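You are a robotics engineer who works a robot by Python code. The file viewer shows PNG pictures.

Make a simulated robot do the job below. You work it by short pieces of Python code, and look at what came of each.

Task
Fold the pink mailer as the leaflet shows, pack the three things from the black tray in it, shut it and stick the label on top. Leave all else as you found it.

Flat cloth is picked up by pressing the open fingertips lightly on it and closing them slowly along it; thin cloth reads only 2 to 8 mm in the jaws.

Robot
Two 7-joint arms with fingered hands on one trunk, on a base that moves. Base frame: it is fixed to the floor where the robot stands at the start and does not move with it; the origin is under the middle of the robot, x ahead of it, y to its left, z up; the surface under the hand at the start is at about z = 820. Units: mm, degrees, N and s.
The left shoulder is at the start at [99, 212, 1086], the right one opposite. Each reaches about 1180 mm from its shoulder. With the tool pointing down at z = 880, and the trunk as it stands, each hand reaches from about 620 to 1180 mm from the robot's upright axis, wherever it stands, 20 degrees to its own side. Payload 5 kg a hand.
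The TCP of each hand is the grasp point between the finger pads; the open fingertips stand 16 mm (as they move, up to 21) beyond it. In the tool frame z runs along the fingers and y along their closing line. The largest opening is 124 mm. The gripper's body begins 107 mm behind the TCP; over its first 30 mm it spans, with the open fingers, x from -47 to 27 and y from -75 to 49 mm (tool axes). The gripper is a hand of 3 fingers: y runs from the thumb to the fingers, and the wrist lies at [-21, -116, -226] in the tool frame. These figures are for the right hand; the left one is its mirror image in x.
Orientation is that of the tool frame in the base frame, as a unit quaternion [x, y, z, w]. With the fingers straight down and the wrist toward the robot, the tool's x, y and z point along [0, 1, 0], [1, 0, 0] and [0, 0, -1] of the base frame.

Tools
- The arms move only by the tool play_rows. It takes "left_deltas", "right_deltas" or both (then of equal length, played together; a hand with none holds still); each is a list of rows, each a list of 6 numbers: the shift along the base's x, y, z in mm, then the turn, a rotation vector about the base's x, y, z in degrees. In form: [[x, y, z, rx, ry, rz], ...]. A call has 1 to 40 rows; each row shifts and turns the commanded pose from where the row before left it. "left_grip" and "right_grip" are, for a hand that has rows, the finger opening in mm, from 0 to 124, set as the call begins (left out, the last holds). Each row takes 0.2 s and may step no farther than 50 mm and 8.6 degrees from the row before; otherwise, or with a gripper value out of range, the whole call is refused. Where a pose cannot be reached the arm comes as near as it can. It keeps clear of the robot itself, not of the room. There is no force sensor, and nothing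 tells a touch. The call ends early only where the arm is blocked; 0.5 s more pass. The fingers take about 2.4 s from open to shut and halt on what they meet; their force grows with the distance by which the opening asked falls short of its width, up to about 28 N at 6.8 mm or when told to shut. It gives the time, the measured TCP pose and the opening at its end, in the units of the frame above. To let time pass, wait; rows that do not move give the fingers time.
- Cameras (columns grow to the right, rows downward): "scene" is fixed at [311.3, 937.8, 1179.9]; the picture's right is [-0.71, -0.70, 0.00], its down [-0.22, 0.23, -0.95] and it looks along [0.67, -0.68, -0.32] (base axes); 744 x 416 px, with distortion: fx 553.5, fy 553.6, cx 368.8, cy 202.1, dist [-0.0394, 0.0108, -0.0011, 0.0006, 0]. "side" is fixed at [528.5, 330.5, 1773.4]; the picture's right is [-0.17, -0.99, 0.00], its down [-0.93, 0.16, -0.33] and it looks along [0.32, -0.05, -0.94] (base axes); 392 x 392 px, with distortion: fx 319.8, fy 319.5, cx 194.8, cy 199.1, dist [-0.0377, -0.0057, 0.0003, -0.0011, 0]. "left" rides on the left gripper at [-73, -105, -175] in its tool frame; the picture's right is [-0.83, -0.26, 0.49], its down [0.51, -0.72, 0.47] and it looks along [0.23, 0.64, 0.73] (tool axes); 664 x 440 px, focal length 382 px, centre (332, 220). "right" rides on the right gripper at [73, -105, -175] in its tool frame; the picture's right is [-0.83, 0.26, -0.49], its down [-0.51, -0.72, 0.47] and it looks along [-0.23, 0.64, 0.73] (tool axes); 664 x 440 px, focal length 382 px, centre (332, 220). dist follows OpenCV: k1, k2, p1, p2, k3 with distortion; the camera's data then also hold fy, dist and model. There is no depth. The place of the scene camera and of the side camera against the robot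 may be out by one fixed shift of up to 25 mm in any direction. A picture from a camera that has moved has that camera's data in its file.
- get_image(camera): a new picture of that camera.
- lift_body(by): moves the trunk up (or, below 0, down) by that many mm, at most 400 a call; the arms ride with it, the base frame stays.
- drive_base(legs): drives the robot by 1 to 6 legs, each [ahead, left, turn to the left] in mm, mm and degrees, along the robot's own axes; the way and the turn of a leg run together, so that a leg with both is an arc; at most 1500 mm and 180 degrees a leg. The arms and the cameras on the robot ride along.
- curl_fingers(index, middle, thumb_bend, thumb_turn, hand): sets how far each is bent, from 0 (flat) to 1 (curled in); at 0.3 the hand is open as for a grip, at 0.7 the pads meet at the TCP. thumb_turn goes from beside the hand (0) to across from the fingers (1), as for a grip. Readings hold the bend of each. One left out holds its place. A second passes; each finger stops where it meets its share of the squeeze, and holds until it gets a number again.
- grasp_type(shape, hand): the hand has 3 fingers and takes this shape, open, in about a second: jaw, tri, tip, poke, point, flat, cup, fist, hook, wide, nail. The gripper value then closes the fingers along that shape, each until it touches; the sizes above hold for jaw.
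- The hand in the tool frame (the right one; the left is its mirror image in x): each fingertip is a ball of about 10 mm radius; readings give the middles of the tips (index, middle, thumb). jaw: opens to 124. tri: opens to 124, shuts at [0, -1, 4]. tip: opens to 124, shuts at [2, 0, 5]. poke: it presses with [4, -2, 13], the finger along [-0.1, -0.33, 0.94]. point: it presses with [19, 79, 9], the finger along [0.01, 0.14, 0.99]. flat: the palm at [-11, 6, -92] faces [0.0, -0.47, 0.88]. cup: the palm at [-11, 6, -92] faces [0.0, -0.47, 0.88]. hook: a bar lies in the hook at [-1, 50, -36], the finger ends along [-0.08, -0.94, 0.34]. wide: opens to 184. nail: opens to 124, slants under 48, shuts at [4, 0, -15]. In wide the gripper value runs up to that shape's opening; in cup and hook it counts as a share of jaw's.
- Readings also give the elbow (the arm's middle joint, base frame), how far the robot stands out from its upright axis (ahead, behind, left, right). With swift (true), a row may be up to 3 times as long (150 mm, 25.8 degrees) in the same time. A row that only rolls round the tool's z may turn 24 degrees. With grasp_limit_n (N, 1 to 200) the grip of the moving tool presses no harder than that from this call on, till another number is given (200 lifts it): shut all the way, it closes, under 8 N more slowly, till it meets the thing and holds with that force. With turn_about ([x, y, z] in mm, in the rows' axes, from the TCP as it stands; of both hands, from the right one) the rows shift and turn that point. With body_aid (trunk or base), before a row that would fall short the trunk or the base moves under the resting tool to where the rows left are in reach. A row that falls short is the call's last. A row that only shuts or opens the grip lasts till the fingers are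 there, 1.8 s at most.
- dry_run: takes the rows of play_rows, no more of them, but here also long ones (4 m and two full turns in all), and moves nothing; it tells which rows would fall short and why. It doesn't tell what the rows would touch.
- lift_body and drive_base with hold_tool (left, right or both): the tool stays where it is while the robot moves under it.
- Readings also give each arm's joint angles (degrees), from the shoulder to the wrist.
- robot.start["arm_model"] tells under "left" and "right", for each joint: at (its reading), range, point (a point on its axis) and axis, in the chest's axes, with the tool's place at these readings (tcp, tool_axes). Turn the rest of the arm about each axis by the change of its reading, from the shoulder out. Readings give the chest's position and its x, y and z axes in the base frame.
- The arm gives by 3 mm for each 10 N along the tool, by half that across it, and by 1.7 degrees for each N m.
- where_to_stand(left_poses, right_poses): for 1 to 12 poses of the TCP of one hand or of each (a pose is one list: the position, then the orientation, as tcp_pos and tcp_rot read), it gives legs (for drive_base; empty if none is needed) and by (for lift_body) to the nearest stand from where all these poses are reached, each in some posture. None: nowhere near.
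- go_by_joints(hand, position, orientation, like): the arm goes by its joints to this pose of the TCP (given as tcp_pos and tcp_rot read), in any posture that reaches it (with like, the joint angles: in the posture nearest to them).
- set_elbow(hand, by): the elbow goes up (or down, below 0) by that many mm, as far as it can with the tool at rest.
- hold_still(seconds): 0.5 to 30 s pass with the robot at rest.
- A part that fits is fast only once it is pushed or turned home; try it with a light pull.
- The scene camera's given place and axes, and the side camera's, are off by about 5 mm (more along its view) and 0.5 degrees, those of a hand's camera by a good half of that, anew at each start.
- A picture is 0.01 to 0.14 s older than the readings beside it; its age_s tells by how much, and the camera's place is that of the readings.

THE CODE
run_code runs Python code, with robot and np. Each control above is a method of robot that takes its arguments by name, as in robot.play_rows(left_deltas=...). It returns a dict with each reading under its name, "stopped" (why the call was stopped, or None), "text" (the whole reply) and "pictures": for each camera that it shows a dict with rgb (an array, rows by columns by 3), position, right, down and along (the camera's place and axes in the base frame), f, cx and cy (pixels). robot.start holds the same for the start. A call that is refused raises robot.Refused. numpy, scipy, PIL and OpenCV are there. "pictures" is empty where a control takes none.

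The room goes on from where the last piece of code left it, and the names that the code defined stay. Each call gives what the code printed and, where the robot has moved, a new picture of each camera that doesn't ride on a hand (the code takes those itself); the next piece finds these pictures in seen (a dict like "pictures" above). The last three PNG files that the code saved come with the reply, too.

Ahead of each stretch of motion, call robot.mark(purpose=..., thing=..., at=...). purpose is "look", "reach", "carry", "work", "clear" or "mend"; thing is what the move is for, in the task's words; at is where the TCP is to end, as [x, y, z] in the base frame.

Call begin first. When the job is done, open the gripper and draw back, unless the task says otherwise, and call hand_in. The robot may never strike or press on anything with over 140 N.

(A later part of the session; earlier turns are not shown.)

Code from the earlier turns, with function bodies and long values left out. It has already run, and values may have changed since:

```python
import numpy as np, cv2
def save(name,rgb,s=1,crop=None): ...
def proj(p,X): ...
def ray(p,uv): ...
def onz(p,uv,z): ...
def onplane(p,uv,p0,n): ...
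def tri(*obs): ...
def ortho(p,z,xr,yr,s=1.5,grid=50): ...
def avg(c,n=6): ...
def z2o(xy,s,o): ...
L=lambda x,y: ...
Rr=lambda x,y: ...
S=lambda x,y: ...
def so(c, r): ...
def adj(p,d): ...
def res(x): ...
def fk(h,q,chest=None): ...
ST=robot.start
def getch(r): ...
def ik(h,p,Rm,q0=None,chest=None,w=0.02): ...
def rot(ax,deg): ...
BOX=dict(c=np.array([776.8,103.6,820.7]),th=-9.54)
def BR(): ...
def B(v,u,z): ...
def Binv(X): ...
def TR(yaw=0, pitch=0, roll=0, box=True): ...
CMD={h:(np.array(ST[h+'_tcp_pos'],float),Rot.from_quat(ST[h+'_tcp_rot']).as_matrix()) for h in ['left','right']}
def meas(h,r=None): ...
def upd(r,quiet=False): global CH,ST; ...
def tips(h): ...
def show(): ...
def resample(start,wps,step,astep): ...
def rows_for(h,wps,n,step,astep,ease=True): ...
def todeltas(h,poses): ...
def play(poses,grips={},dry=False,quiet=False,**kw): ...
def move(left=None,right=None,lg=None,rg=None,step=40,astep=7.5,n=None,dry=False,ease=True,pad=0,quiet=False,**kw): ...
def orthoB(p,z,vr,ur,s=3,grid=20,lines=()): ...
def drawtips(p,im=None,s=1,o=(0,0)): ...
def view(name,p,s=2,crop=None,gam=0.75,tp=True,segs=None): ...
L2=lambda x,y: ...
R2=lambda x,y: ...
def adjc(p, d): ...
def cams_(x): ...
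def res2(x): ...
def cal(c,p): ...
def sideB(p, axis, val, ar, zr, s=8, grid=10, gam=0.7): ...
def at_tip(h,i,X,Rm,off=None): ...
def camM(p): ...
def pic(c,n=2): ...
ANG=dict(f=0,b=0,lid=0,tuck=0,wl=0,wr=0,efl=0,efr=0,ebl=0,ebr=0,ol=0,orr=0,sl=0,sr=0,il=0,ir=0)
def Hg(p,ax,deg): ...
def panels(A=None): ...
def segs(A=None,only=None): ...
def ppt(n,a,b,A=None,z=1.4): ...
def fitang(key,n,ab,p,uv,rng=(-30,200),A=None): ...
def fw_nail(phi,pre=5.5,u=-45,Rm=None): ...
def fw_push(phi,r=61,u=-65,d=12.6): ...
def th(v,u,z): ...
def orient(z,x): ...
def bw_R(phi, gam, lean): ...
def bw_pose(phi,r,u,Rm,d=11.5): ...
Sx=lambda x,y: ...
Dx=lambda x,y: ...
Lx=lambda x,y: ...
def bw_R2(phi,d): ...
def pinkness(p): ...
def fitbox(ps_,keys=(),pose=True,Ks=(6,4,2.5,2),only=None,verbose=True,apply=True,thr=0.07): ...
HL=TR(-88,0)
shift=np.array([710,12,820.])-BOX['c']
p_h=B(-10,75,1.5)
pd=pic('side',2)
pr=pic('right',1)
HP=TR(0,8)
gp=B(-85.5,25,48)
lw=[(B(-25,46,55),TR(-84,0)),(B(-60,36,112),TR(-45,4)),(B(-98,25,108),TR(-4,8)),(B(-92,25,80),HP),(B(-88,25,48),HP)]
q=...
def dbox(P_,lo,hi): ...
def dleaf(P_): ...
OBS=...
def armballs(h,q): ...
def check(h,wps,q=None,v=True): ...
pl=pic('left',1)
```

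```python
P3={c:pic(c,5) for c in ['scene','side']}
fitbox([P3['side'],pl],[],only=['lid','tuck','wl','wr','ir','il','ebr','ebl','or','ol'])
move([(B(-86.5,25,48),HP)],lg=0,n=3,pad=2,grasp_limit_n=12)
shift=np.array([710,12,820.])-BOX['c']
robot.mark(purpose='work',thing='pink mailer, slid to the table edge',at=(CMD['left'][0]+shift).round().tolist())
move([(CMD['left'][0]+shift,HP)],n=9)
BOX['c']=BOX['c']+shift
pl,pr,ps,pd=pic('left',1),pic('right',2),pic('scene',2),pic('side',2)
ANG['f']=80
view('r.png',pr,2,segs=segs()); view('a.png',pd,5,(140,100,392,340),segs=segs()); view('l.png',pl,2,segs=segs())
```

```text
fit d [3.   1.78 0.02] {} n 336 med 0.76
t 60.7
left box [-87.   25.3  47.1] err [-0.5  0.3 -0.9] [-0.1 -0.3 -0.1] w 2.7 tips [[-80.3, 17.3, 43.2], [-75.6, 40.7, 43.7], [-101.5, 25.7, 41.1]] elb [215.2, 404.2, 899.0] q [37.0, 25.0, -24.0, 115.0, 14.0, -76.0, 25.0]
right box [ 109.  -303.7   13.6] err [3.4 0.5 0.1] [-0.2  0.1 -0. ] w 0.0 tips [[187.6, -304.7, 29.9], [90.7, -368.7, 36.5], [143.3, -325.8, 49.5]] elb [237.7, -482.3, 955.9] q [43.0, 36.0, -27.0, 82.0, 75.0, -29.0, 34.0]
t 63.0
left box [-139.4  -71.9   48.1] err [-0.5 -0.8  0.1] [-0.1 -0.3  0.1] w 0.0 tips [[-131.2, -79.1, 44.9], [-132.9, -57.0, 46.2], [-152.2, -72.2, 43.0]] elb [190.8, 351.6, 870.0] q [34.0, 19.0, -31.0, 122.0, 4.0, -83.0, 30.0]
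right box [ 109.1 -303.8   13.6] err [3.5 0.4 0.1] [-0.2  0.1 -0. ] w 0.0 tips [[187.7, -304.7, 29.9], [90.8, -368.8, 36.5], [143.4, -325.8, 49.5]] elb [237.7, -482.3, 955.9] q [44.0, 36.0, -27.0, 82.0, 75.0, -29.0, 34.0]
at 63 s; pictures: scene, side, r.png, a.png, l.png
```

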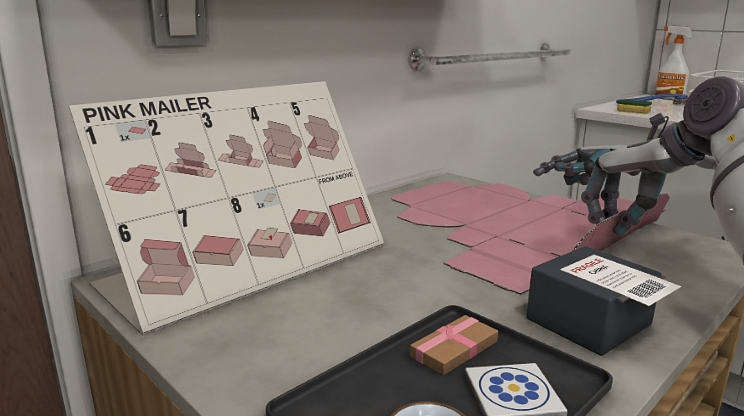

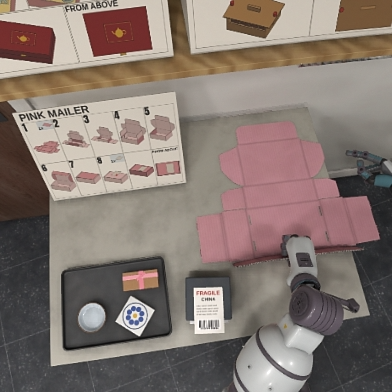

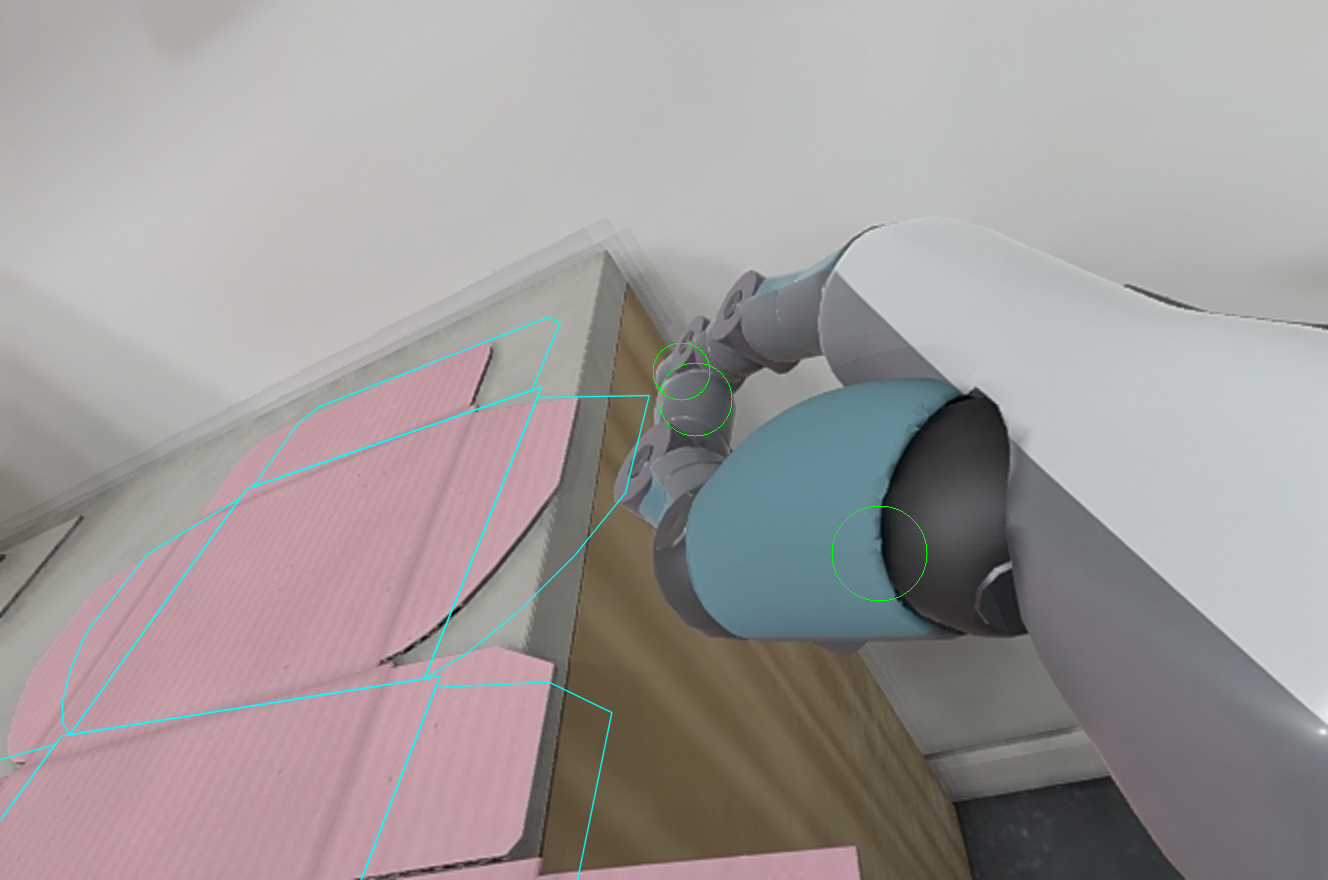

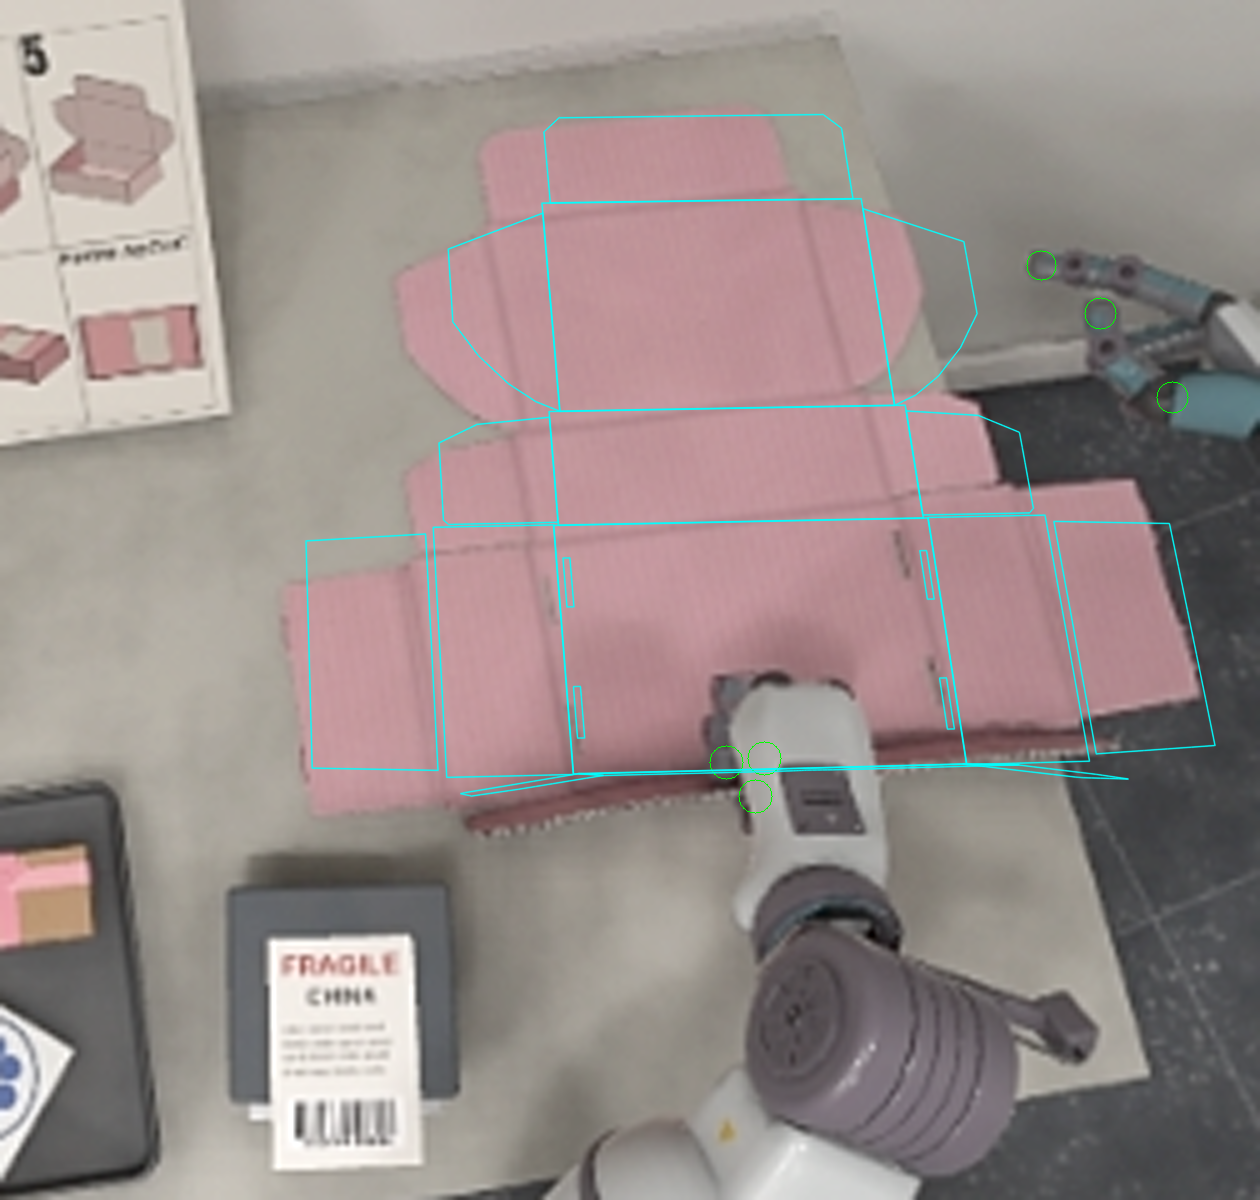

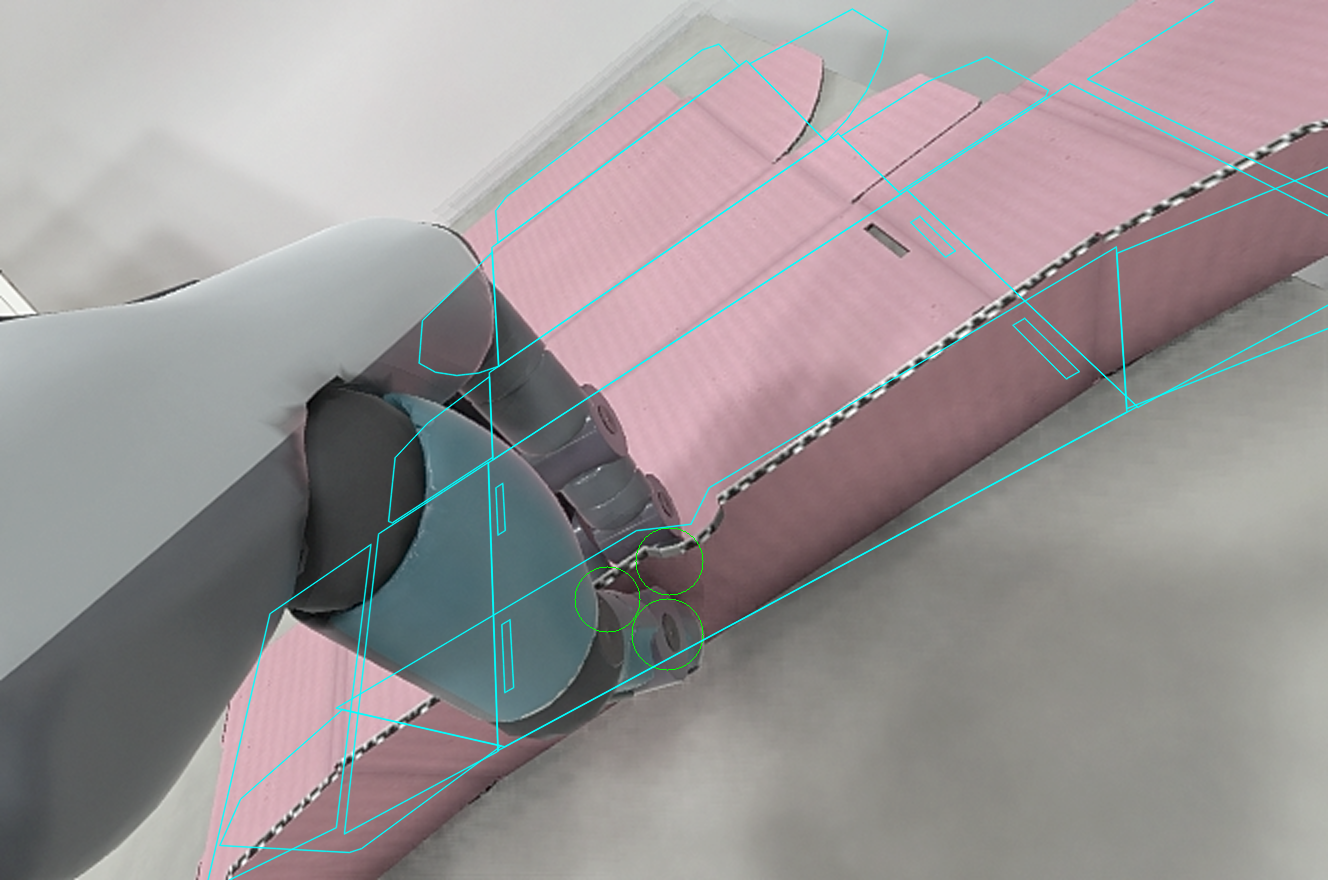

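```python
def repose(dth,about=(-85,25),d=(0,0)):
    a=B(*about,0); BOX['th']+=dth; BOX['c']=BOX['c']+a-B(*about,0); BOX['c']=B(d[0],d[1],0)
repose(5.5); ANG['f']=75
FLAT=['lid','tuck','wl','wr','ir','il','ebr','ebl','or','ol']
fitbox([pd,pl,pr],['orr','ir'],only=FLAT,Ks=(10,6,4,2.5,2)); print(BOX)
ANG.update(orr=0,ir=0)
move([(CMD['left'][0]+[0,-4,0],rot([0,0,1],-8)@CMD['left'][1])],n=5)
repose(-7.5,d=(0,-4))
pl,pr,ps,pd=pic('left',1),pic('right',2),pic('scene',2),pic('side',2)
fitbox([pd,pl,pr],['orr','f'],only=FLAT+['f'],Ks=(10,6,4,2.5,2)); print(BOX); show()
view('r.png',pr,2,segs=segs()); view('a.png',pd,5,(140,100,392,340),segs=segs()); view('b.png',ps,4,(380,120,744,340),segs=segs())
```

```text
fit d [-1.32  2.46  0.32] {'orr': 1.1, 'ir': 7.4} n 444 med 0.8
{'c': array([711.91,  22.32, 820.  ]), 'th': np.float64(-2.84470402122599)}
t 64.5
left box [-85.9  20.4  48.1] err [-1.2  1.2  0.1] [-0.  -0.2  0.1] w 0.0 tips [[-79.7, 11.5, 44.9], [-76.1, 33.4, 46.2], [-98.1, 22.9, 41.8]] elb [198.9, 373.3, 876.7] q [35.0, 22.0, -31.0, 122.0, 11.0, -79.0, 24.0]
right box [ 137.9 -233.4   13.6] err [3.4 0.1 0.1] [-0.2  0.1 -0. ] w 0.0 tips [[216.0, -242.3, 29.9], [113.1, -296.2, 36.5], [169.8, -258.8, 49.5]] elb [237.7, -482.3, 955.9] q [43.0, 36.0, -27.0, 82.0, 75.0, -29.0, 34.0]
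fit d [4.27 3.6  3.34] {'orr': 3.4, 'f': 74.1} n 480 med 0.98
{'c': array([710.93,  11.32, 820.  ]), 'th': np.float64(-7.008080707826863)}
t 64.5
left box [-87.6  25.2  48.1] err [-1.3  1.1  0.1] [-0.  -0.2  0.1] w 0.0 tips [[-80.7, 16.7, 44.9], [-78.7, 38.8, 46.2], [-99.9, 26.8, 41.8]] elb [198.9, 373.3, 876.7] q [35.0, 22.0, -31.0, 122.0, 11.0, -79.0, 24.0]
right box [ 154.1 -211.7   13.6] err [3.3 0.4 0.1] [-0.2  0.1 -0. ] w 0.0 tips [[232.7, -214.9, 29.9], [134.0, -276.2, 36.5], [187.8, -234.7, 49.5]] elb [237.7, -482.3, 955.9] q [43.0, 36.0, -27.0, 82.0, 75.0, -29.0, 34.0]
at 64 s; pictures: scene, side, r.png, a.png, b.png
```

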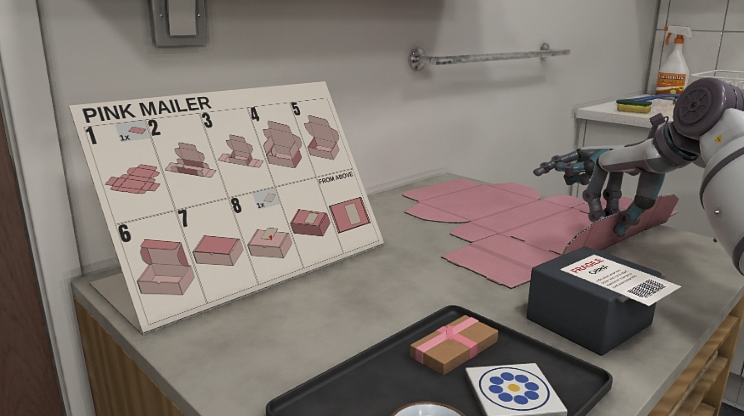

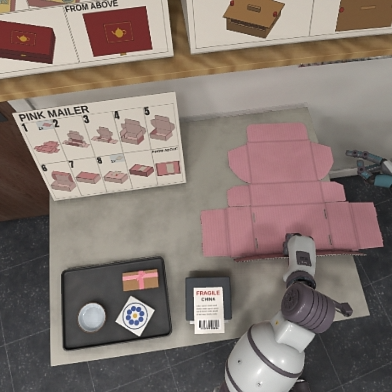

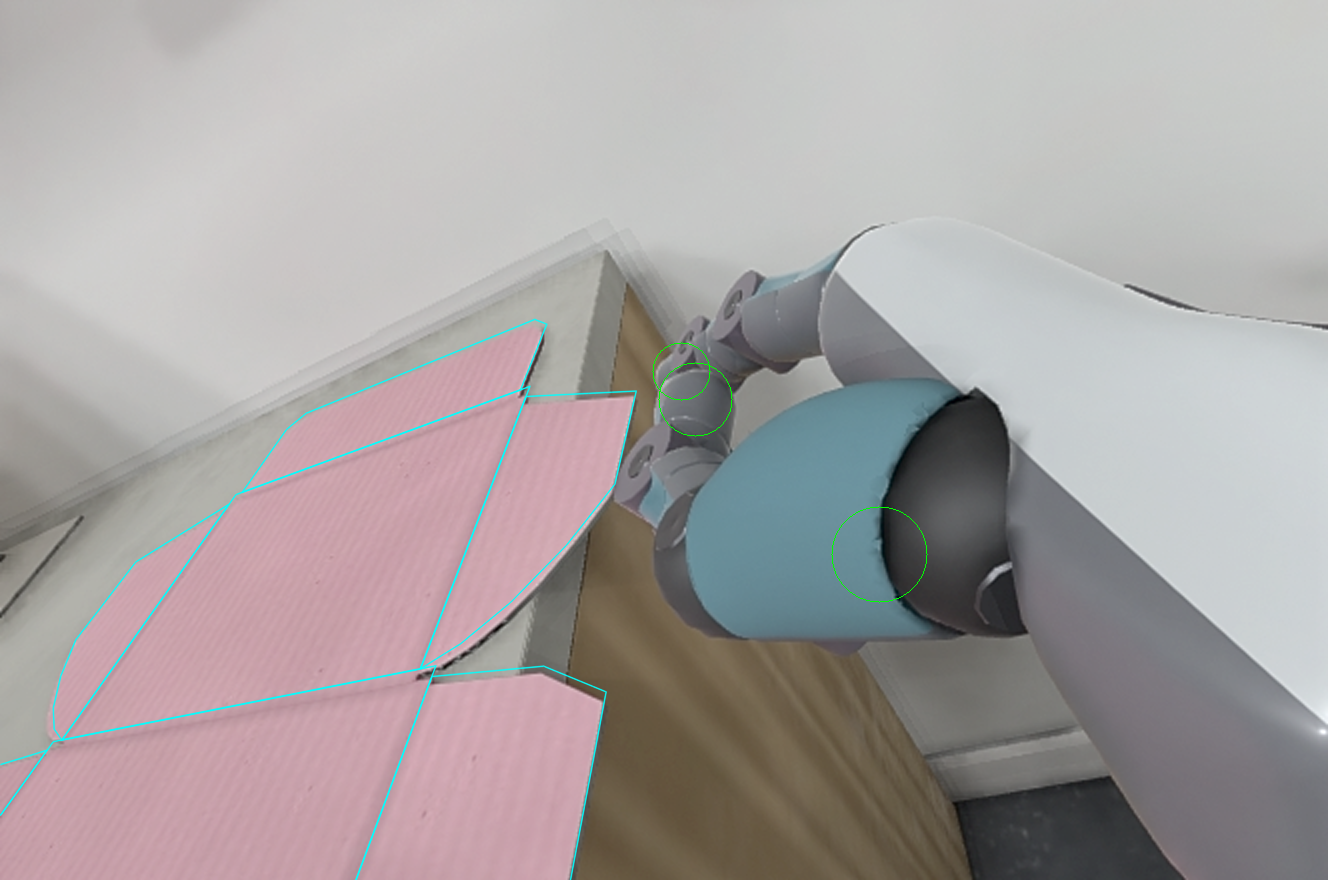

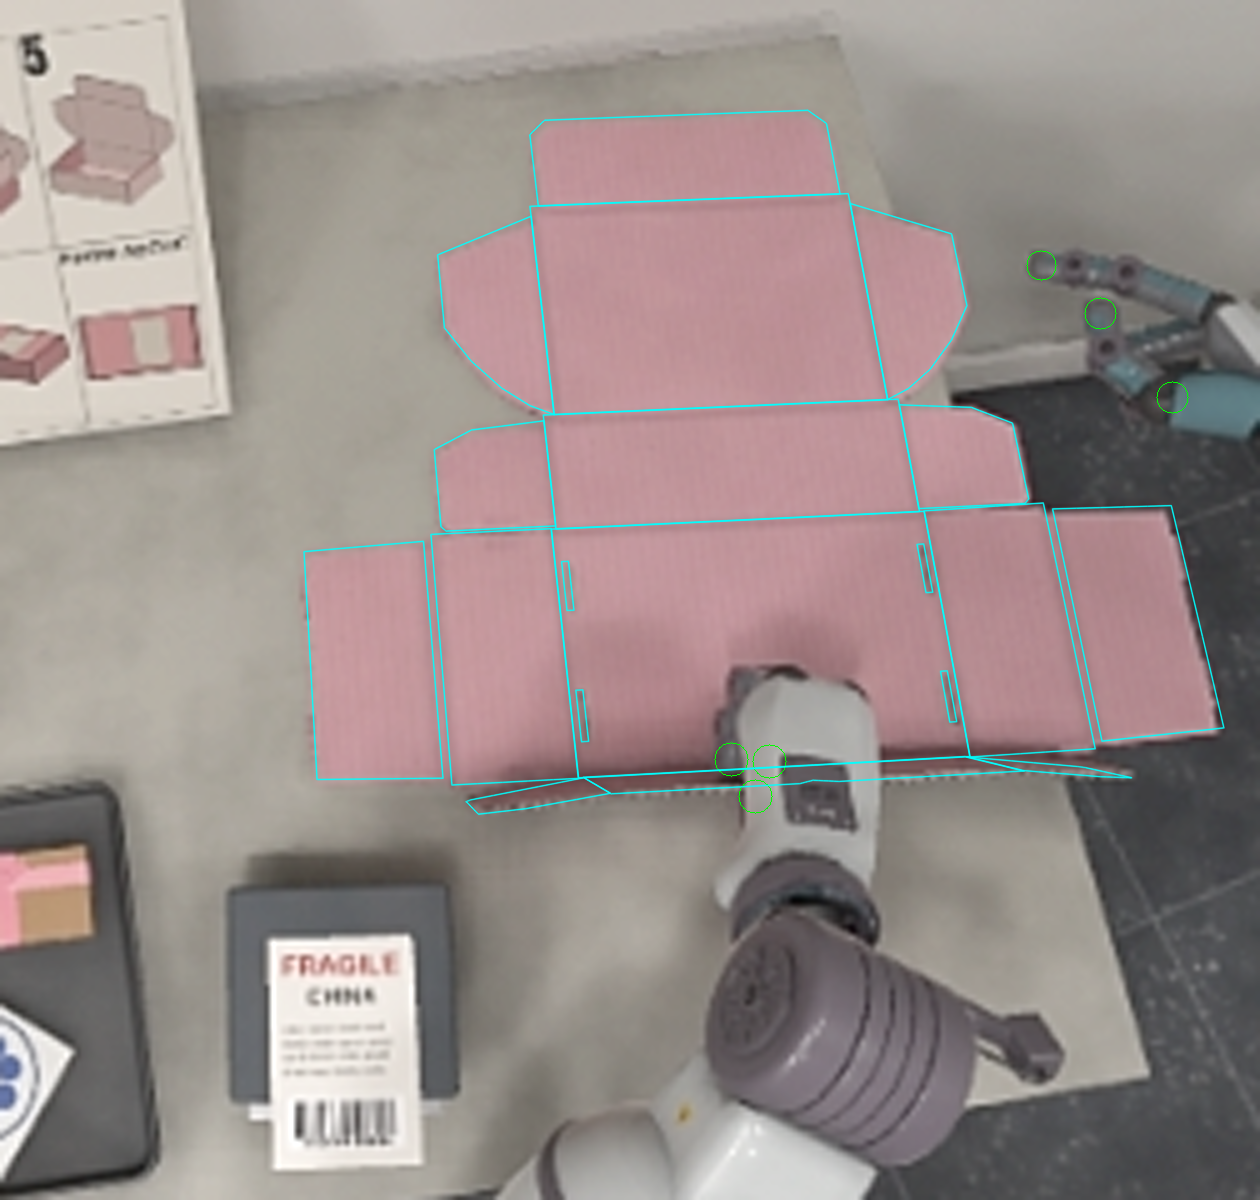

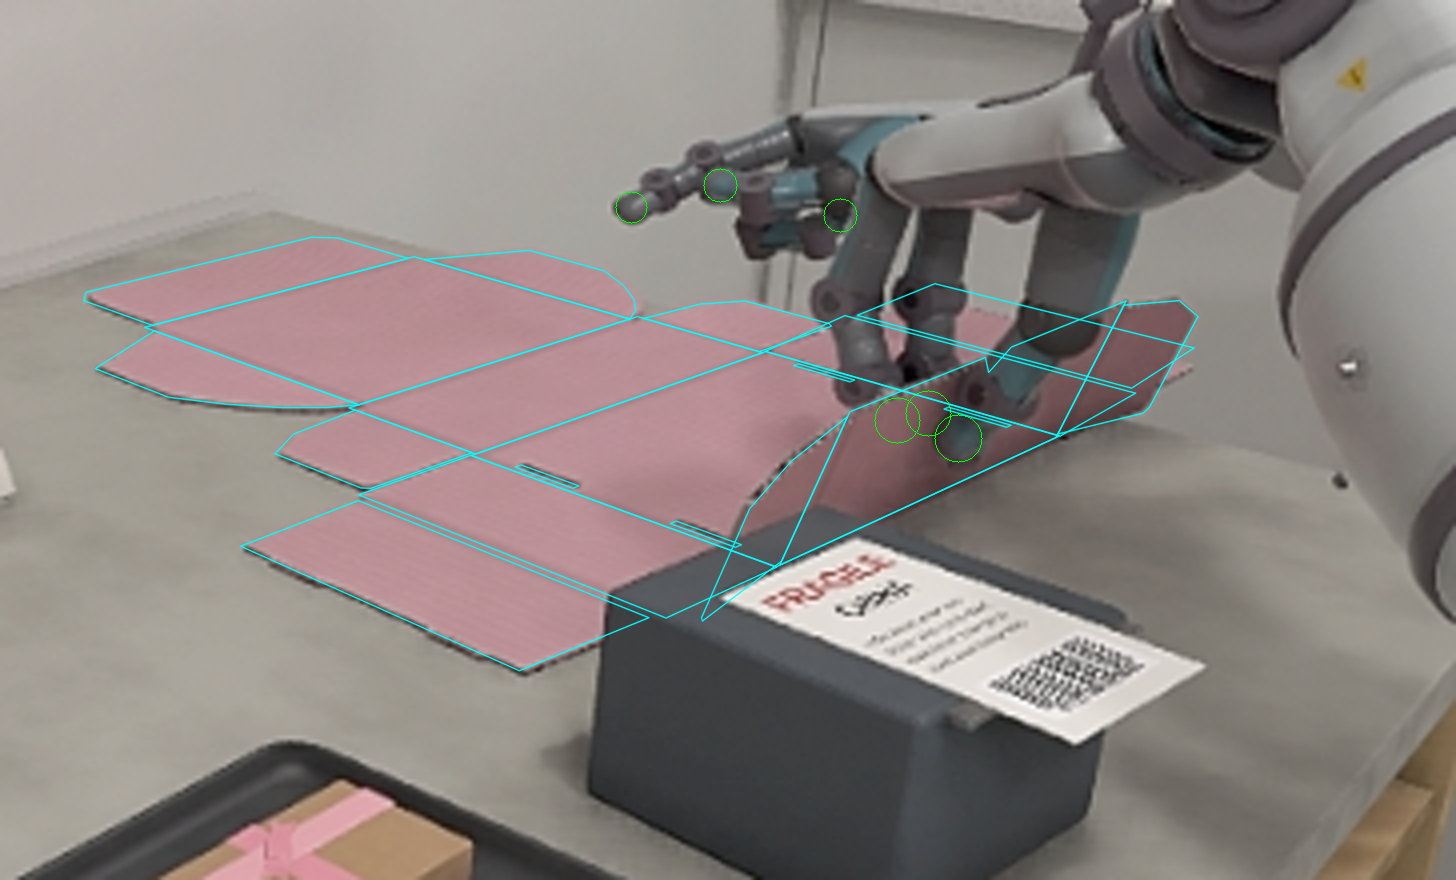

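```python
ANG.update(orr=0,ir=0)
PT=np.array([18.6,79.3,0.])
R_a=bw_R(0,-5,-30)
w1=[at_tip('right',0,(243,-203,0),R_a,off=PT),at_tip('right',0,(245,-186,-27),R_a,off=PT),at_tip('right',0,(245,-160,-28),R_a,off=PT),at_tip('right',0,(245,-158,8),R_a,off=PT),
    bw_pose(13,165,-144,bw_R(10,0,-28)),bw_pose(30,160,-140,bw_R(28,8,-23))]
w2=[bw_pose(50,150,-138,bw_R(48,22,-14)),bw_pose(70,135,-130,bw_R(68,38,-3)),bw_pose(82,100,-105,bw_R(80,48,8)),bw_pose(90,64,-88,bw_R(88,50,14)),bw_pose(115,60,-88,bw_R(100,52,16)),bw_pose(138,58,-88,bw_R(112,55,18))]
check('right',w1+w2)
play({'right':rows_for('right',w1+w2,36,40,7.5)},dry=True)
```

```text
[ 163. -205.  -16.] [ 45.  32. -25.  73.  86. -33.  17.] err 0.0 elb [ 255. -451.  945.] {}
[ 165. -188.  -43.] [ 45.  29. -25.  70.  87. -32.  13.] err 0.0 elb [ 261. -431.  936.] {}
[ 165. -162.  -44.] [ 46.  28. -26.  70.  84. -31.  16.] err 0.0 elb [ 266. -421.  933.] {}
[ 165. -160.   -8.] [ 46.  30. -27.  75.  79. -32.  24.] err 0.0 elb [ 266. -434.  941.] {}
[ 166. -153.   -3.] [ 45.  24. -18.  71.  92. -35.  -4.] err 0.0 elb [ 264. -397.  919.] {}
[ 162. -158.   20.] [ 46.  18.  -7.  63. 107. -50. -38.] err 0.0 elb [ 279. -352.  909.] {}
[ 149. -172.   43.] [ 54.  18.  -5.  50. 113. -72. -62.] err 0.0 elb [ 336. -353.  948.] {}
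[ 129. -180.   60.] [ 63.  20. -11.  43. 110. -88. -75.] err 0.0 elb [ 382. -365.  996.] {}
[ 112. -162.   41.] [ 67.  19. -17.  38. 105. -95. -81.] err 0.0 elb [ 408. -354. 1020.] {}
[ 106. -146.   10.] [ 69.  16. -20.  32. 103. -96. -89.] err 0.0 elb [ 422. -335. 1030.] {}
[  90. -147.   11.] [ 62.  20. -19.  49. 101. -92. -91.] err 0.0 elb [ 380. -361.  992.] {}
[  78. -150.    9.] [ 57.  22. -19.  61.  98. -88. -94.] err 0.0 elb [ 345. -381.  969.] {}
every row is in reach
right fingertips at the last pose, as now bent (base frame): [[744.0, -82.0, 867.0], [781.0, -191.0, 883.0], [742.0, -135.0, 872.0]]
at 64 s; pictures: scene, side
```

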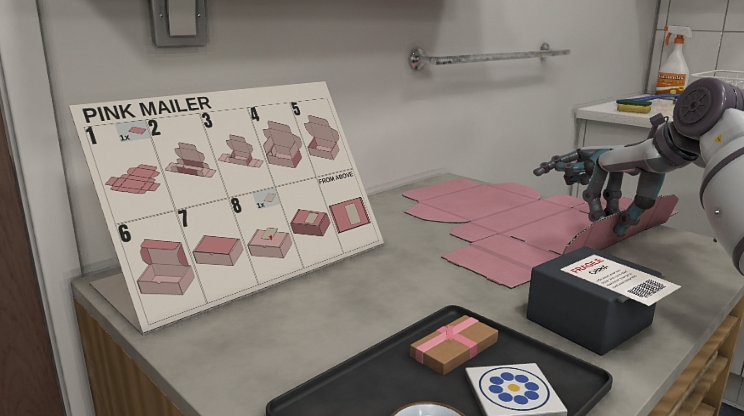

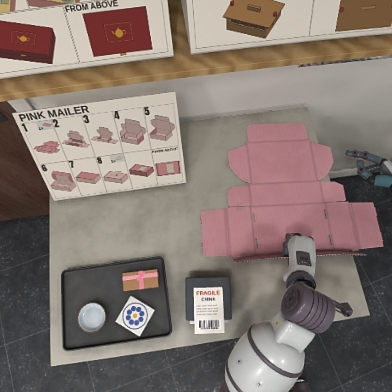

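```python
robot.mark(purpose='reach',thing='lid and back wall of the pink mailer',at=w1[2][0].round().tolist())
move(None,w1[:3],step=22,quiet=True)
robot.mark(purpose='work',thing='lid and back wall of the pink mailer',at=w2[-1][0].round().tolist())
move(None,w1[3:],step=20,astep=6)
pl,pr,ps,pd=pic('left',1),pic('right',1),pic('scene',2),pic('side',2)
ANG.update(b=20,lid=8,wr=15)
view('r.png',pr,2,segs=segs()); view('b.png',ps,4,(380,80,744,340),segs=segs()); view('l.png',pl,2,segs=segs())
```

```text
t 68.8
left box [-87.7  25.2  48.3] err [-1.4  1.1  0.3] [-0.  -0.2  0.1] w 0.4 tips [[-83.1, 16.2, 44.9], [-78.8, 38.8, 46.4], [-99.6, 27.4, 42.8]] elb [198.9, 373.3, 876.7] q [35.0, 22.0, -31.0, 122.0, 11.0, -79.0, 24.0]
right box [ 163.2 -159.8   19.1] err [ 1.3 -1.6 -0.6] [-0.2  0.2 -0.3] w 119.0 tips [[221.3, -142.3, 68.4], [156.3, -229.6, 32.1], [182.5, -176.1, 67.2]] elb [279.5, -370.4, 914.7] q [46.0, 20.0, -11.0, 64.0, 111.0, -47.0, -39.0]
at 69 s; pictures: scene, side, r.png, b.png, l.png
```

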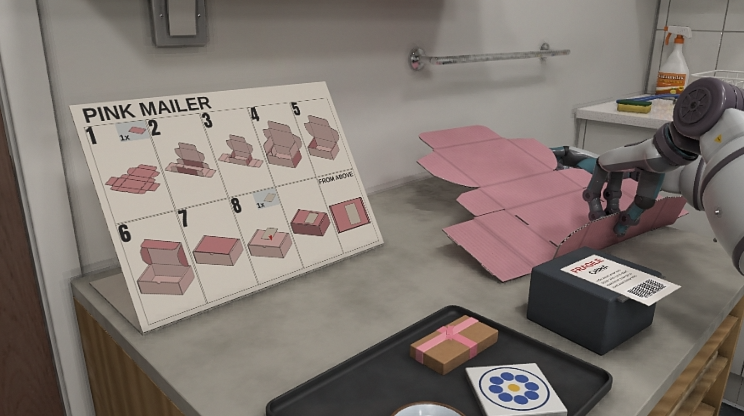

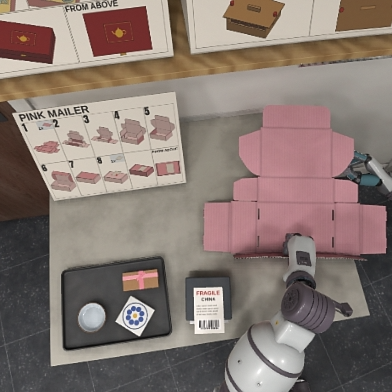

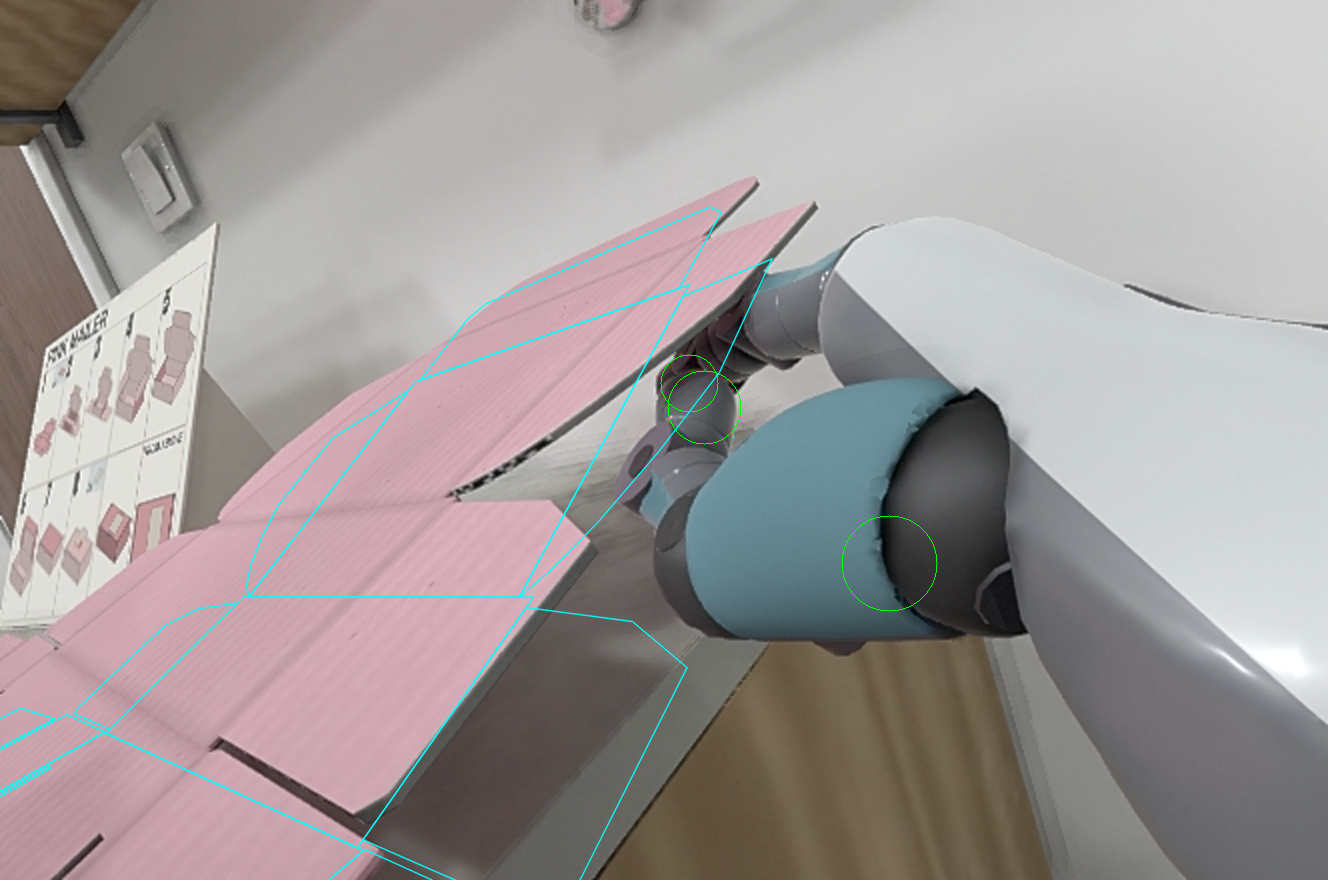

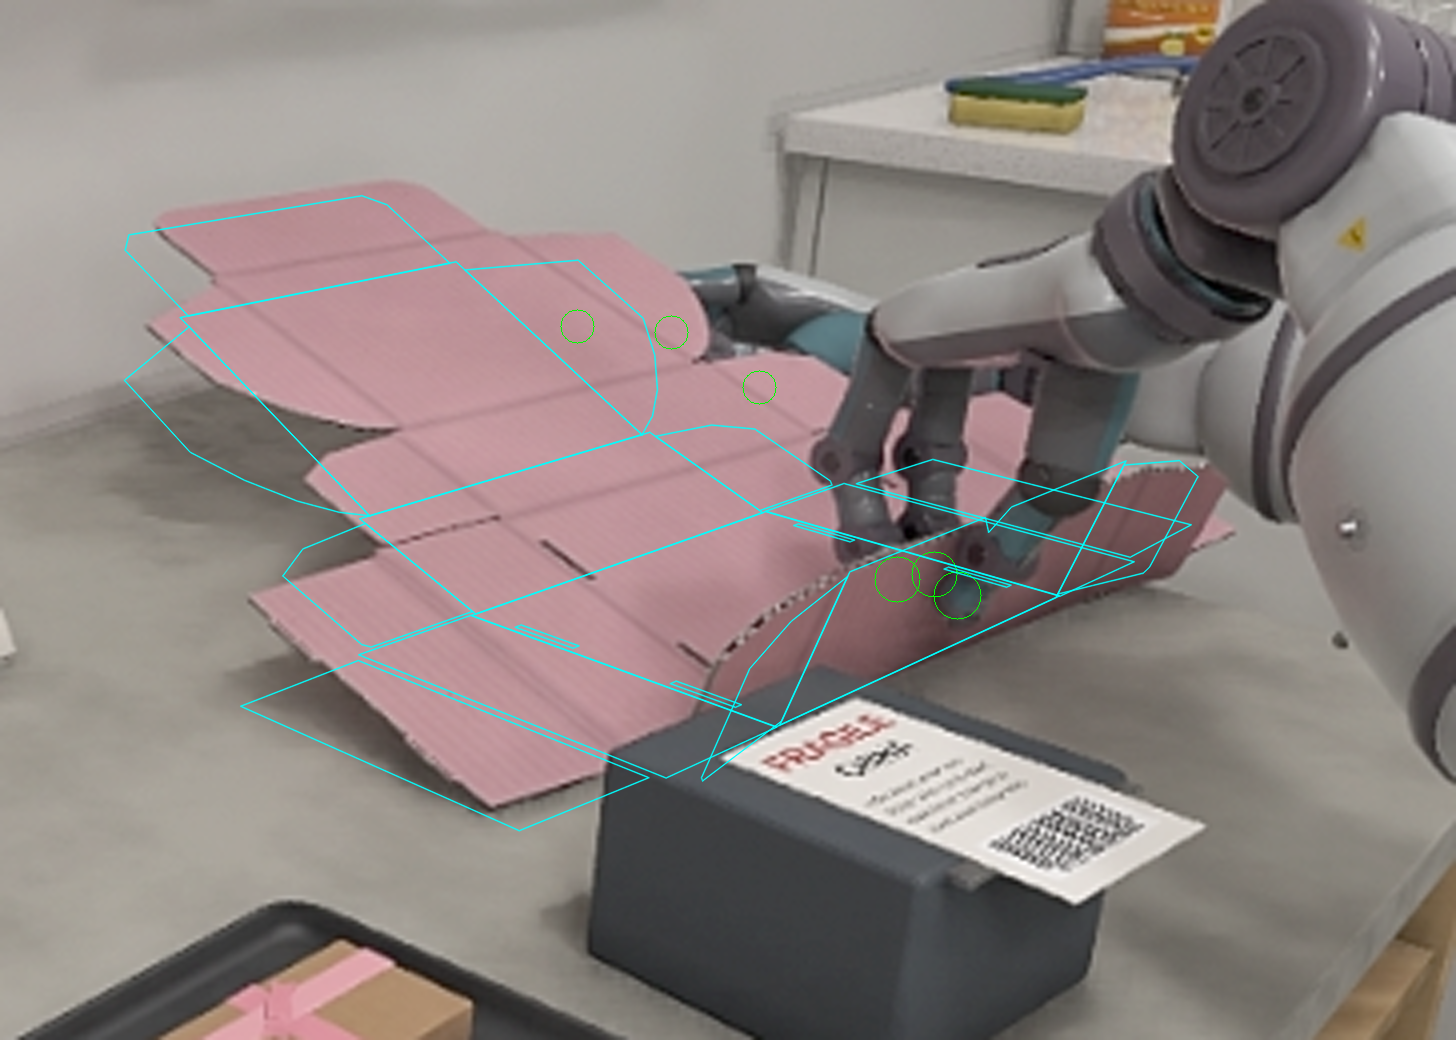

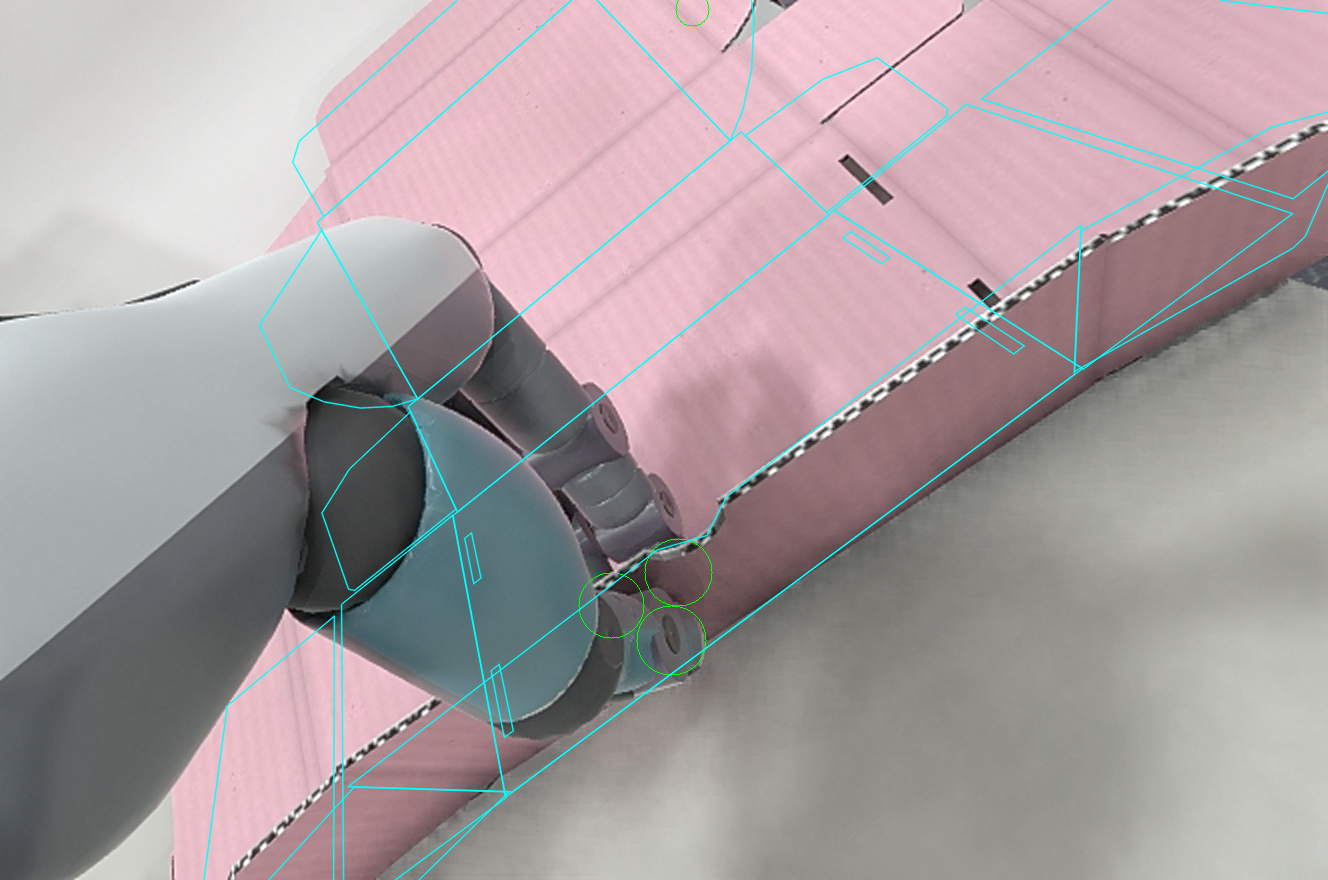

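```python
robot.mark(purpose='work',thing='floor of the pink mailer, held down',at=B(-5,-35,15).round().tolist())
move([CMD['left']],lg=48,n=2,quiet=True,grasp_limit_n=200)
H0=TR(0,0)
lw=[(B(-92,24,80),TR(-5,7)),(B(-80,15,104),TR(-3,5)),(B(-25,-22,102),TR(0,1)),(B(-5,-35,62),H0)]
check('left',lw+[(B(-5,-35,15),H0)])
move(lw,step=30,quiet=True)
move([(B(-5,-35,15),H0)],step=10)
pl,pr,ps,pd=pic('left',1),pic('right',1),pic('scene',2),pic('side',2)
ANG.update(b=28,lid=3,wr=8)
fitbox([pd,pl,pr,ps],['b','lid','wr'],only=FLAT,Ks=(12,8,5,3,2))
view('r.png',pr,2,segs=segs()); view('b.png',ps,4,(380,80,744,340),segs=segs()); view('l.png',pl,2,segs=segs())
```

```text
[-92.  24.  80.] [ 37.  20. -31. 125.   8. -87.  27.] err 0.0 elb [213. 356. 879.] {}
[-80.  15. 104.] [ 41.  17. -31. 123.   8. -93.  28.] err 0.0 elb [244. 334. 885.] {}
[-25. -22. 102.] [ 48.  10. -33. 113.   6. -96.  30.] err 0.0 elb [297. 279. 900.] {}
[ -5. -35.  62.] [ 47.   9. -34. 107.   5. -91.  30.] err 0.0 elb [295. 269. 898.] {}
[ -5. -35.  15.] [ 45.  10. -35. 104.   4. -86.  31.] err 0.0 elb [276. 273. 888.] {}
t 74.3
left box [ -6.  -35.4  17.5] err [-1.  -0.4  2.5] [-0.4 -0.8  0. ] w 47.9 tips [[24.9, -43.7, 13.3], [28.4, -20.0, 12.8], [-41.4, -35.6, 14.1]] elb [286.1, 291.7, 896.6] q [46.0, 12.0, -38.0, 104.0, 6.0, -85.0, 34.0]
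right box [ 163.2 -160.3   19.2] err [ 1.3 -2.1 -0.5] [ 0.   0.1 -0.1] w 0.0 tips [[222.2, -142.7, 69.1], [156.6, -230.2, 31.9], [183.0, -177.0, 68.9]] elb [279.5, -370.4, 914.7] q [46.0, 20.0, -11.0, 64.0, 111.0, -47.0, -39.0]
fit d [ 2.08 -7.41  0.6 ] {'b': 11.7, 'lid': 26.4, 'wr': 16.8} n 92 med 1.01
at 74 s; pictures: scene, side, r.png, b.png, l.png
```

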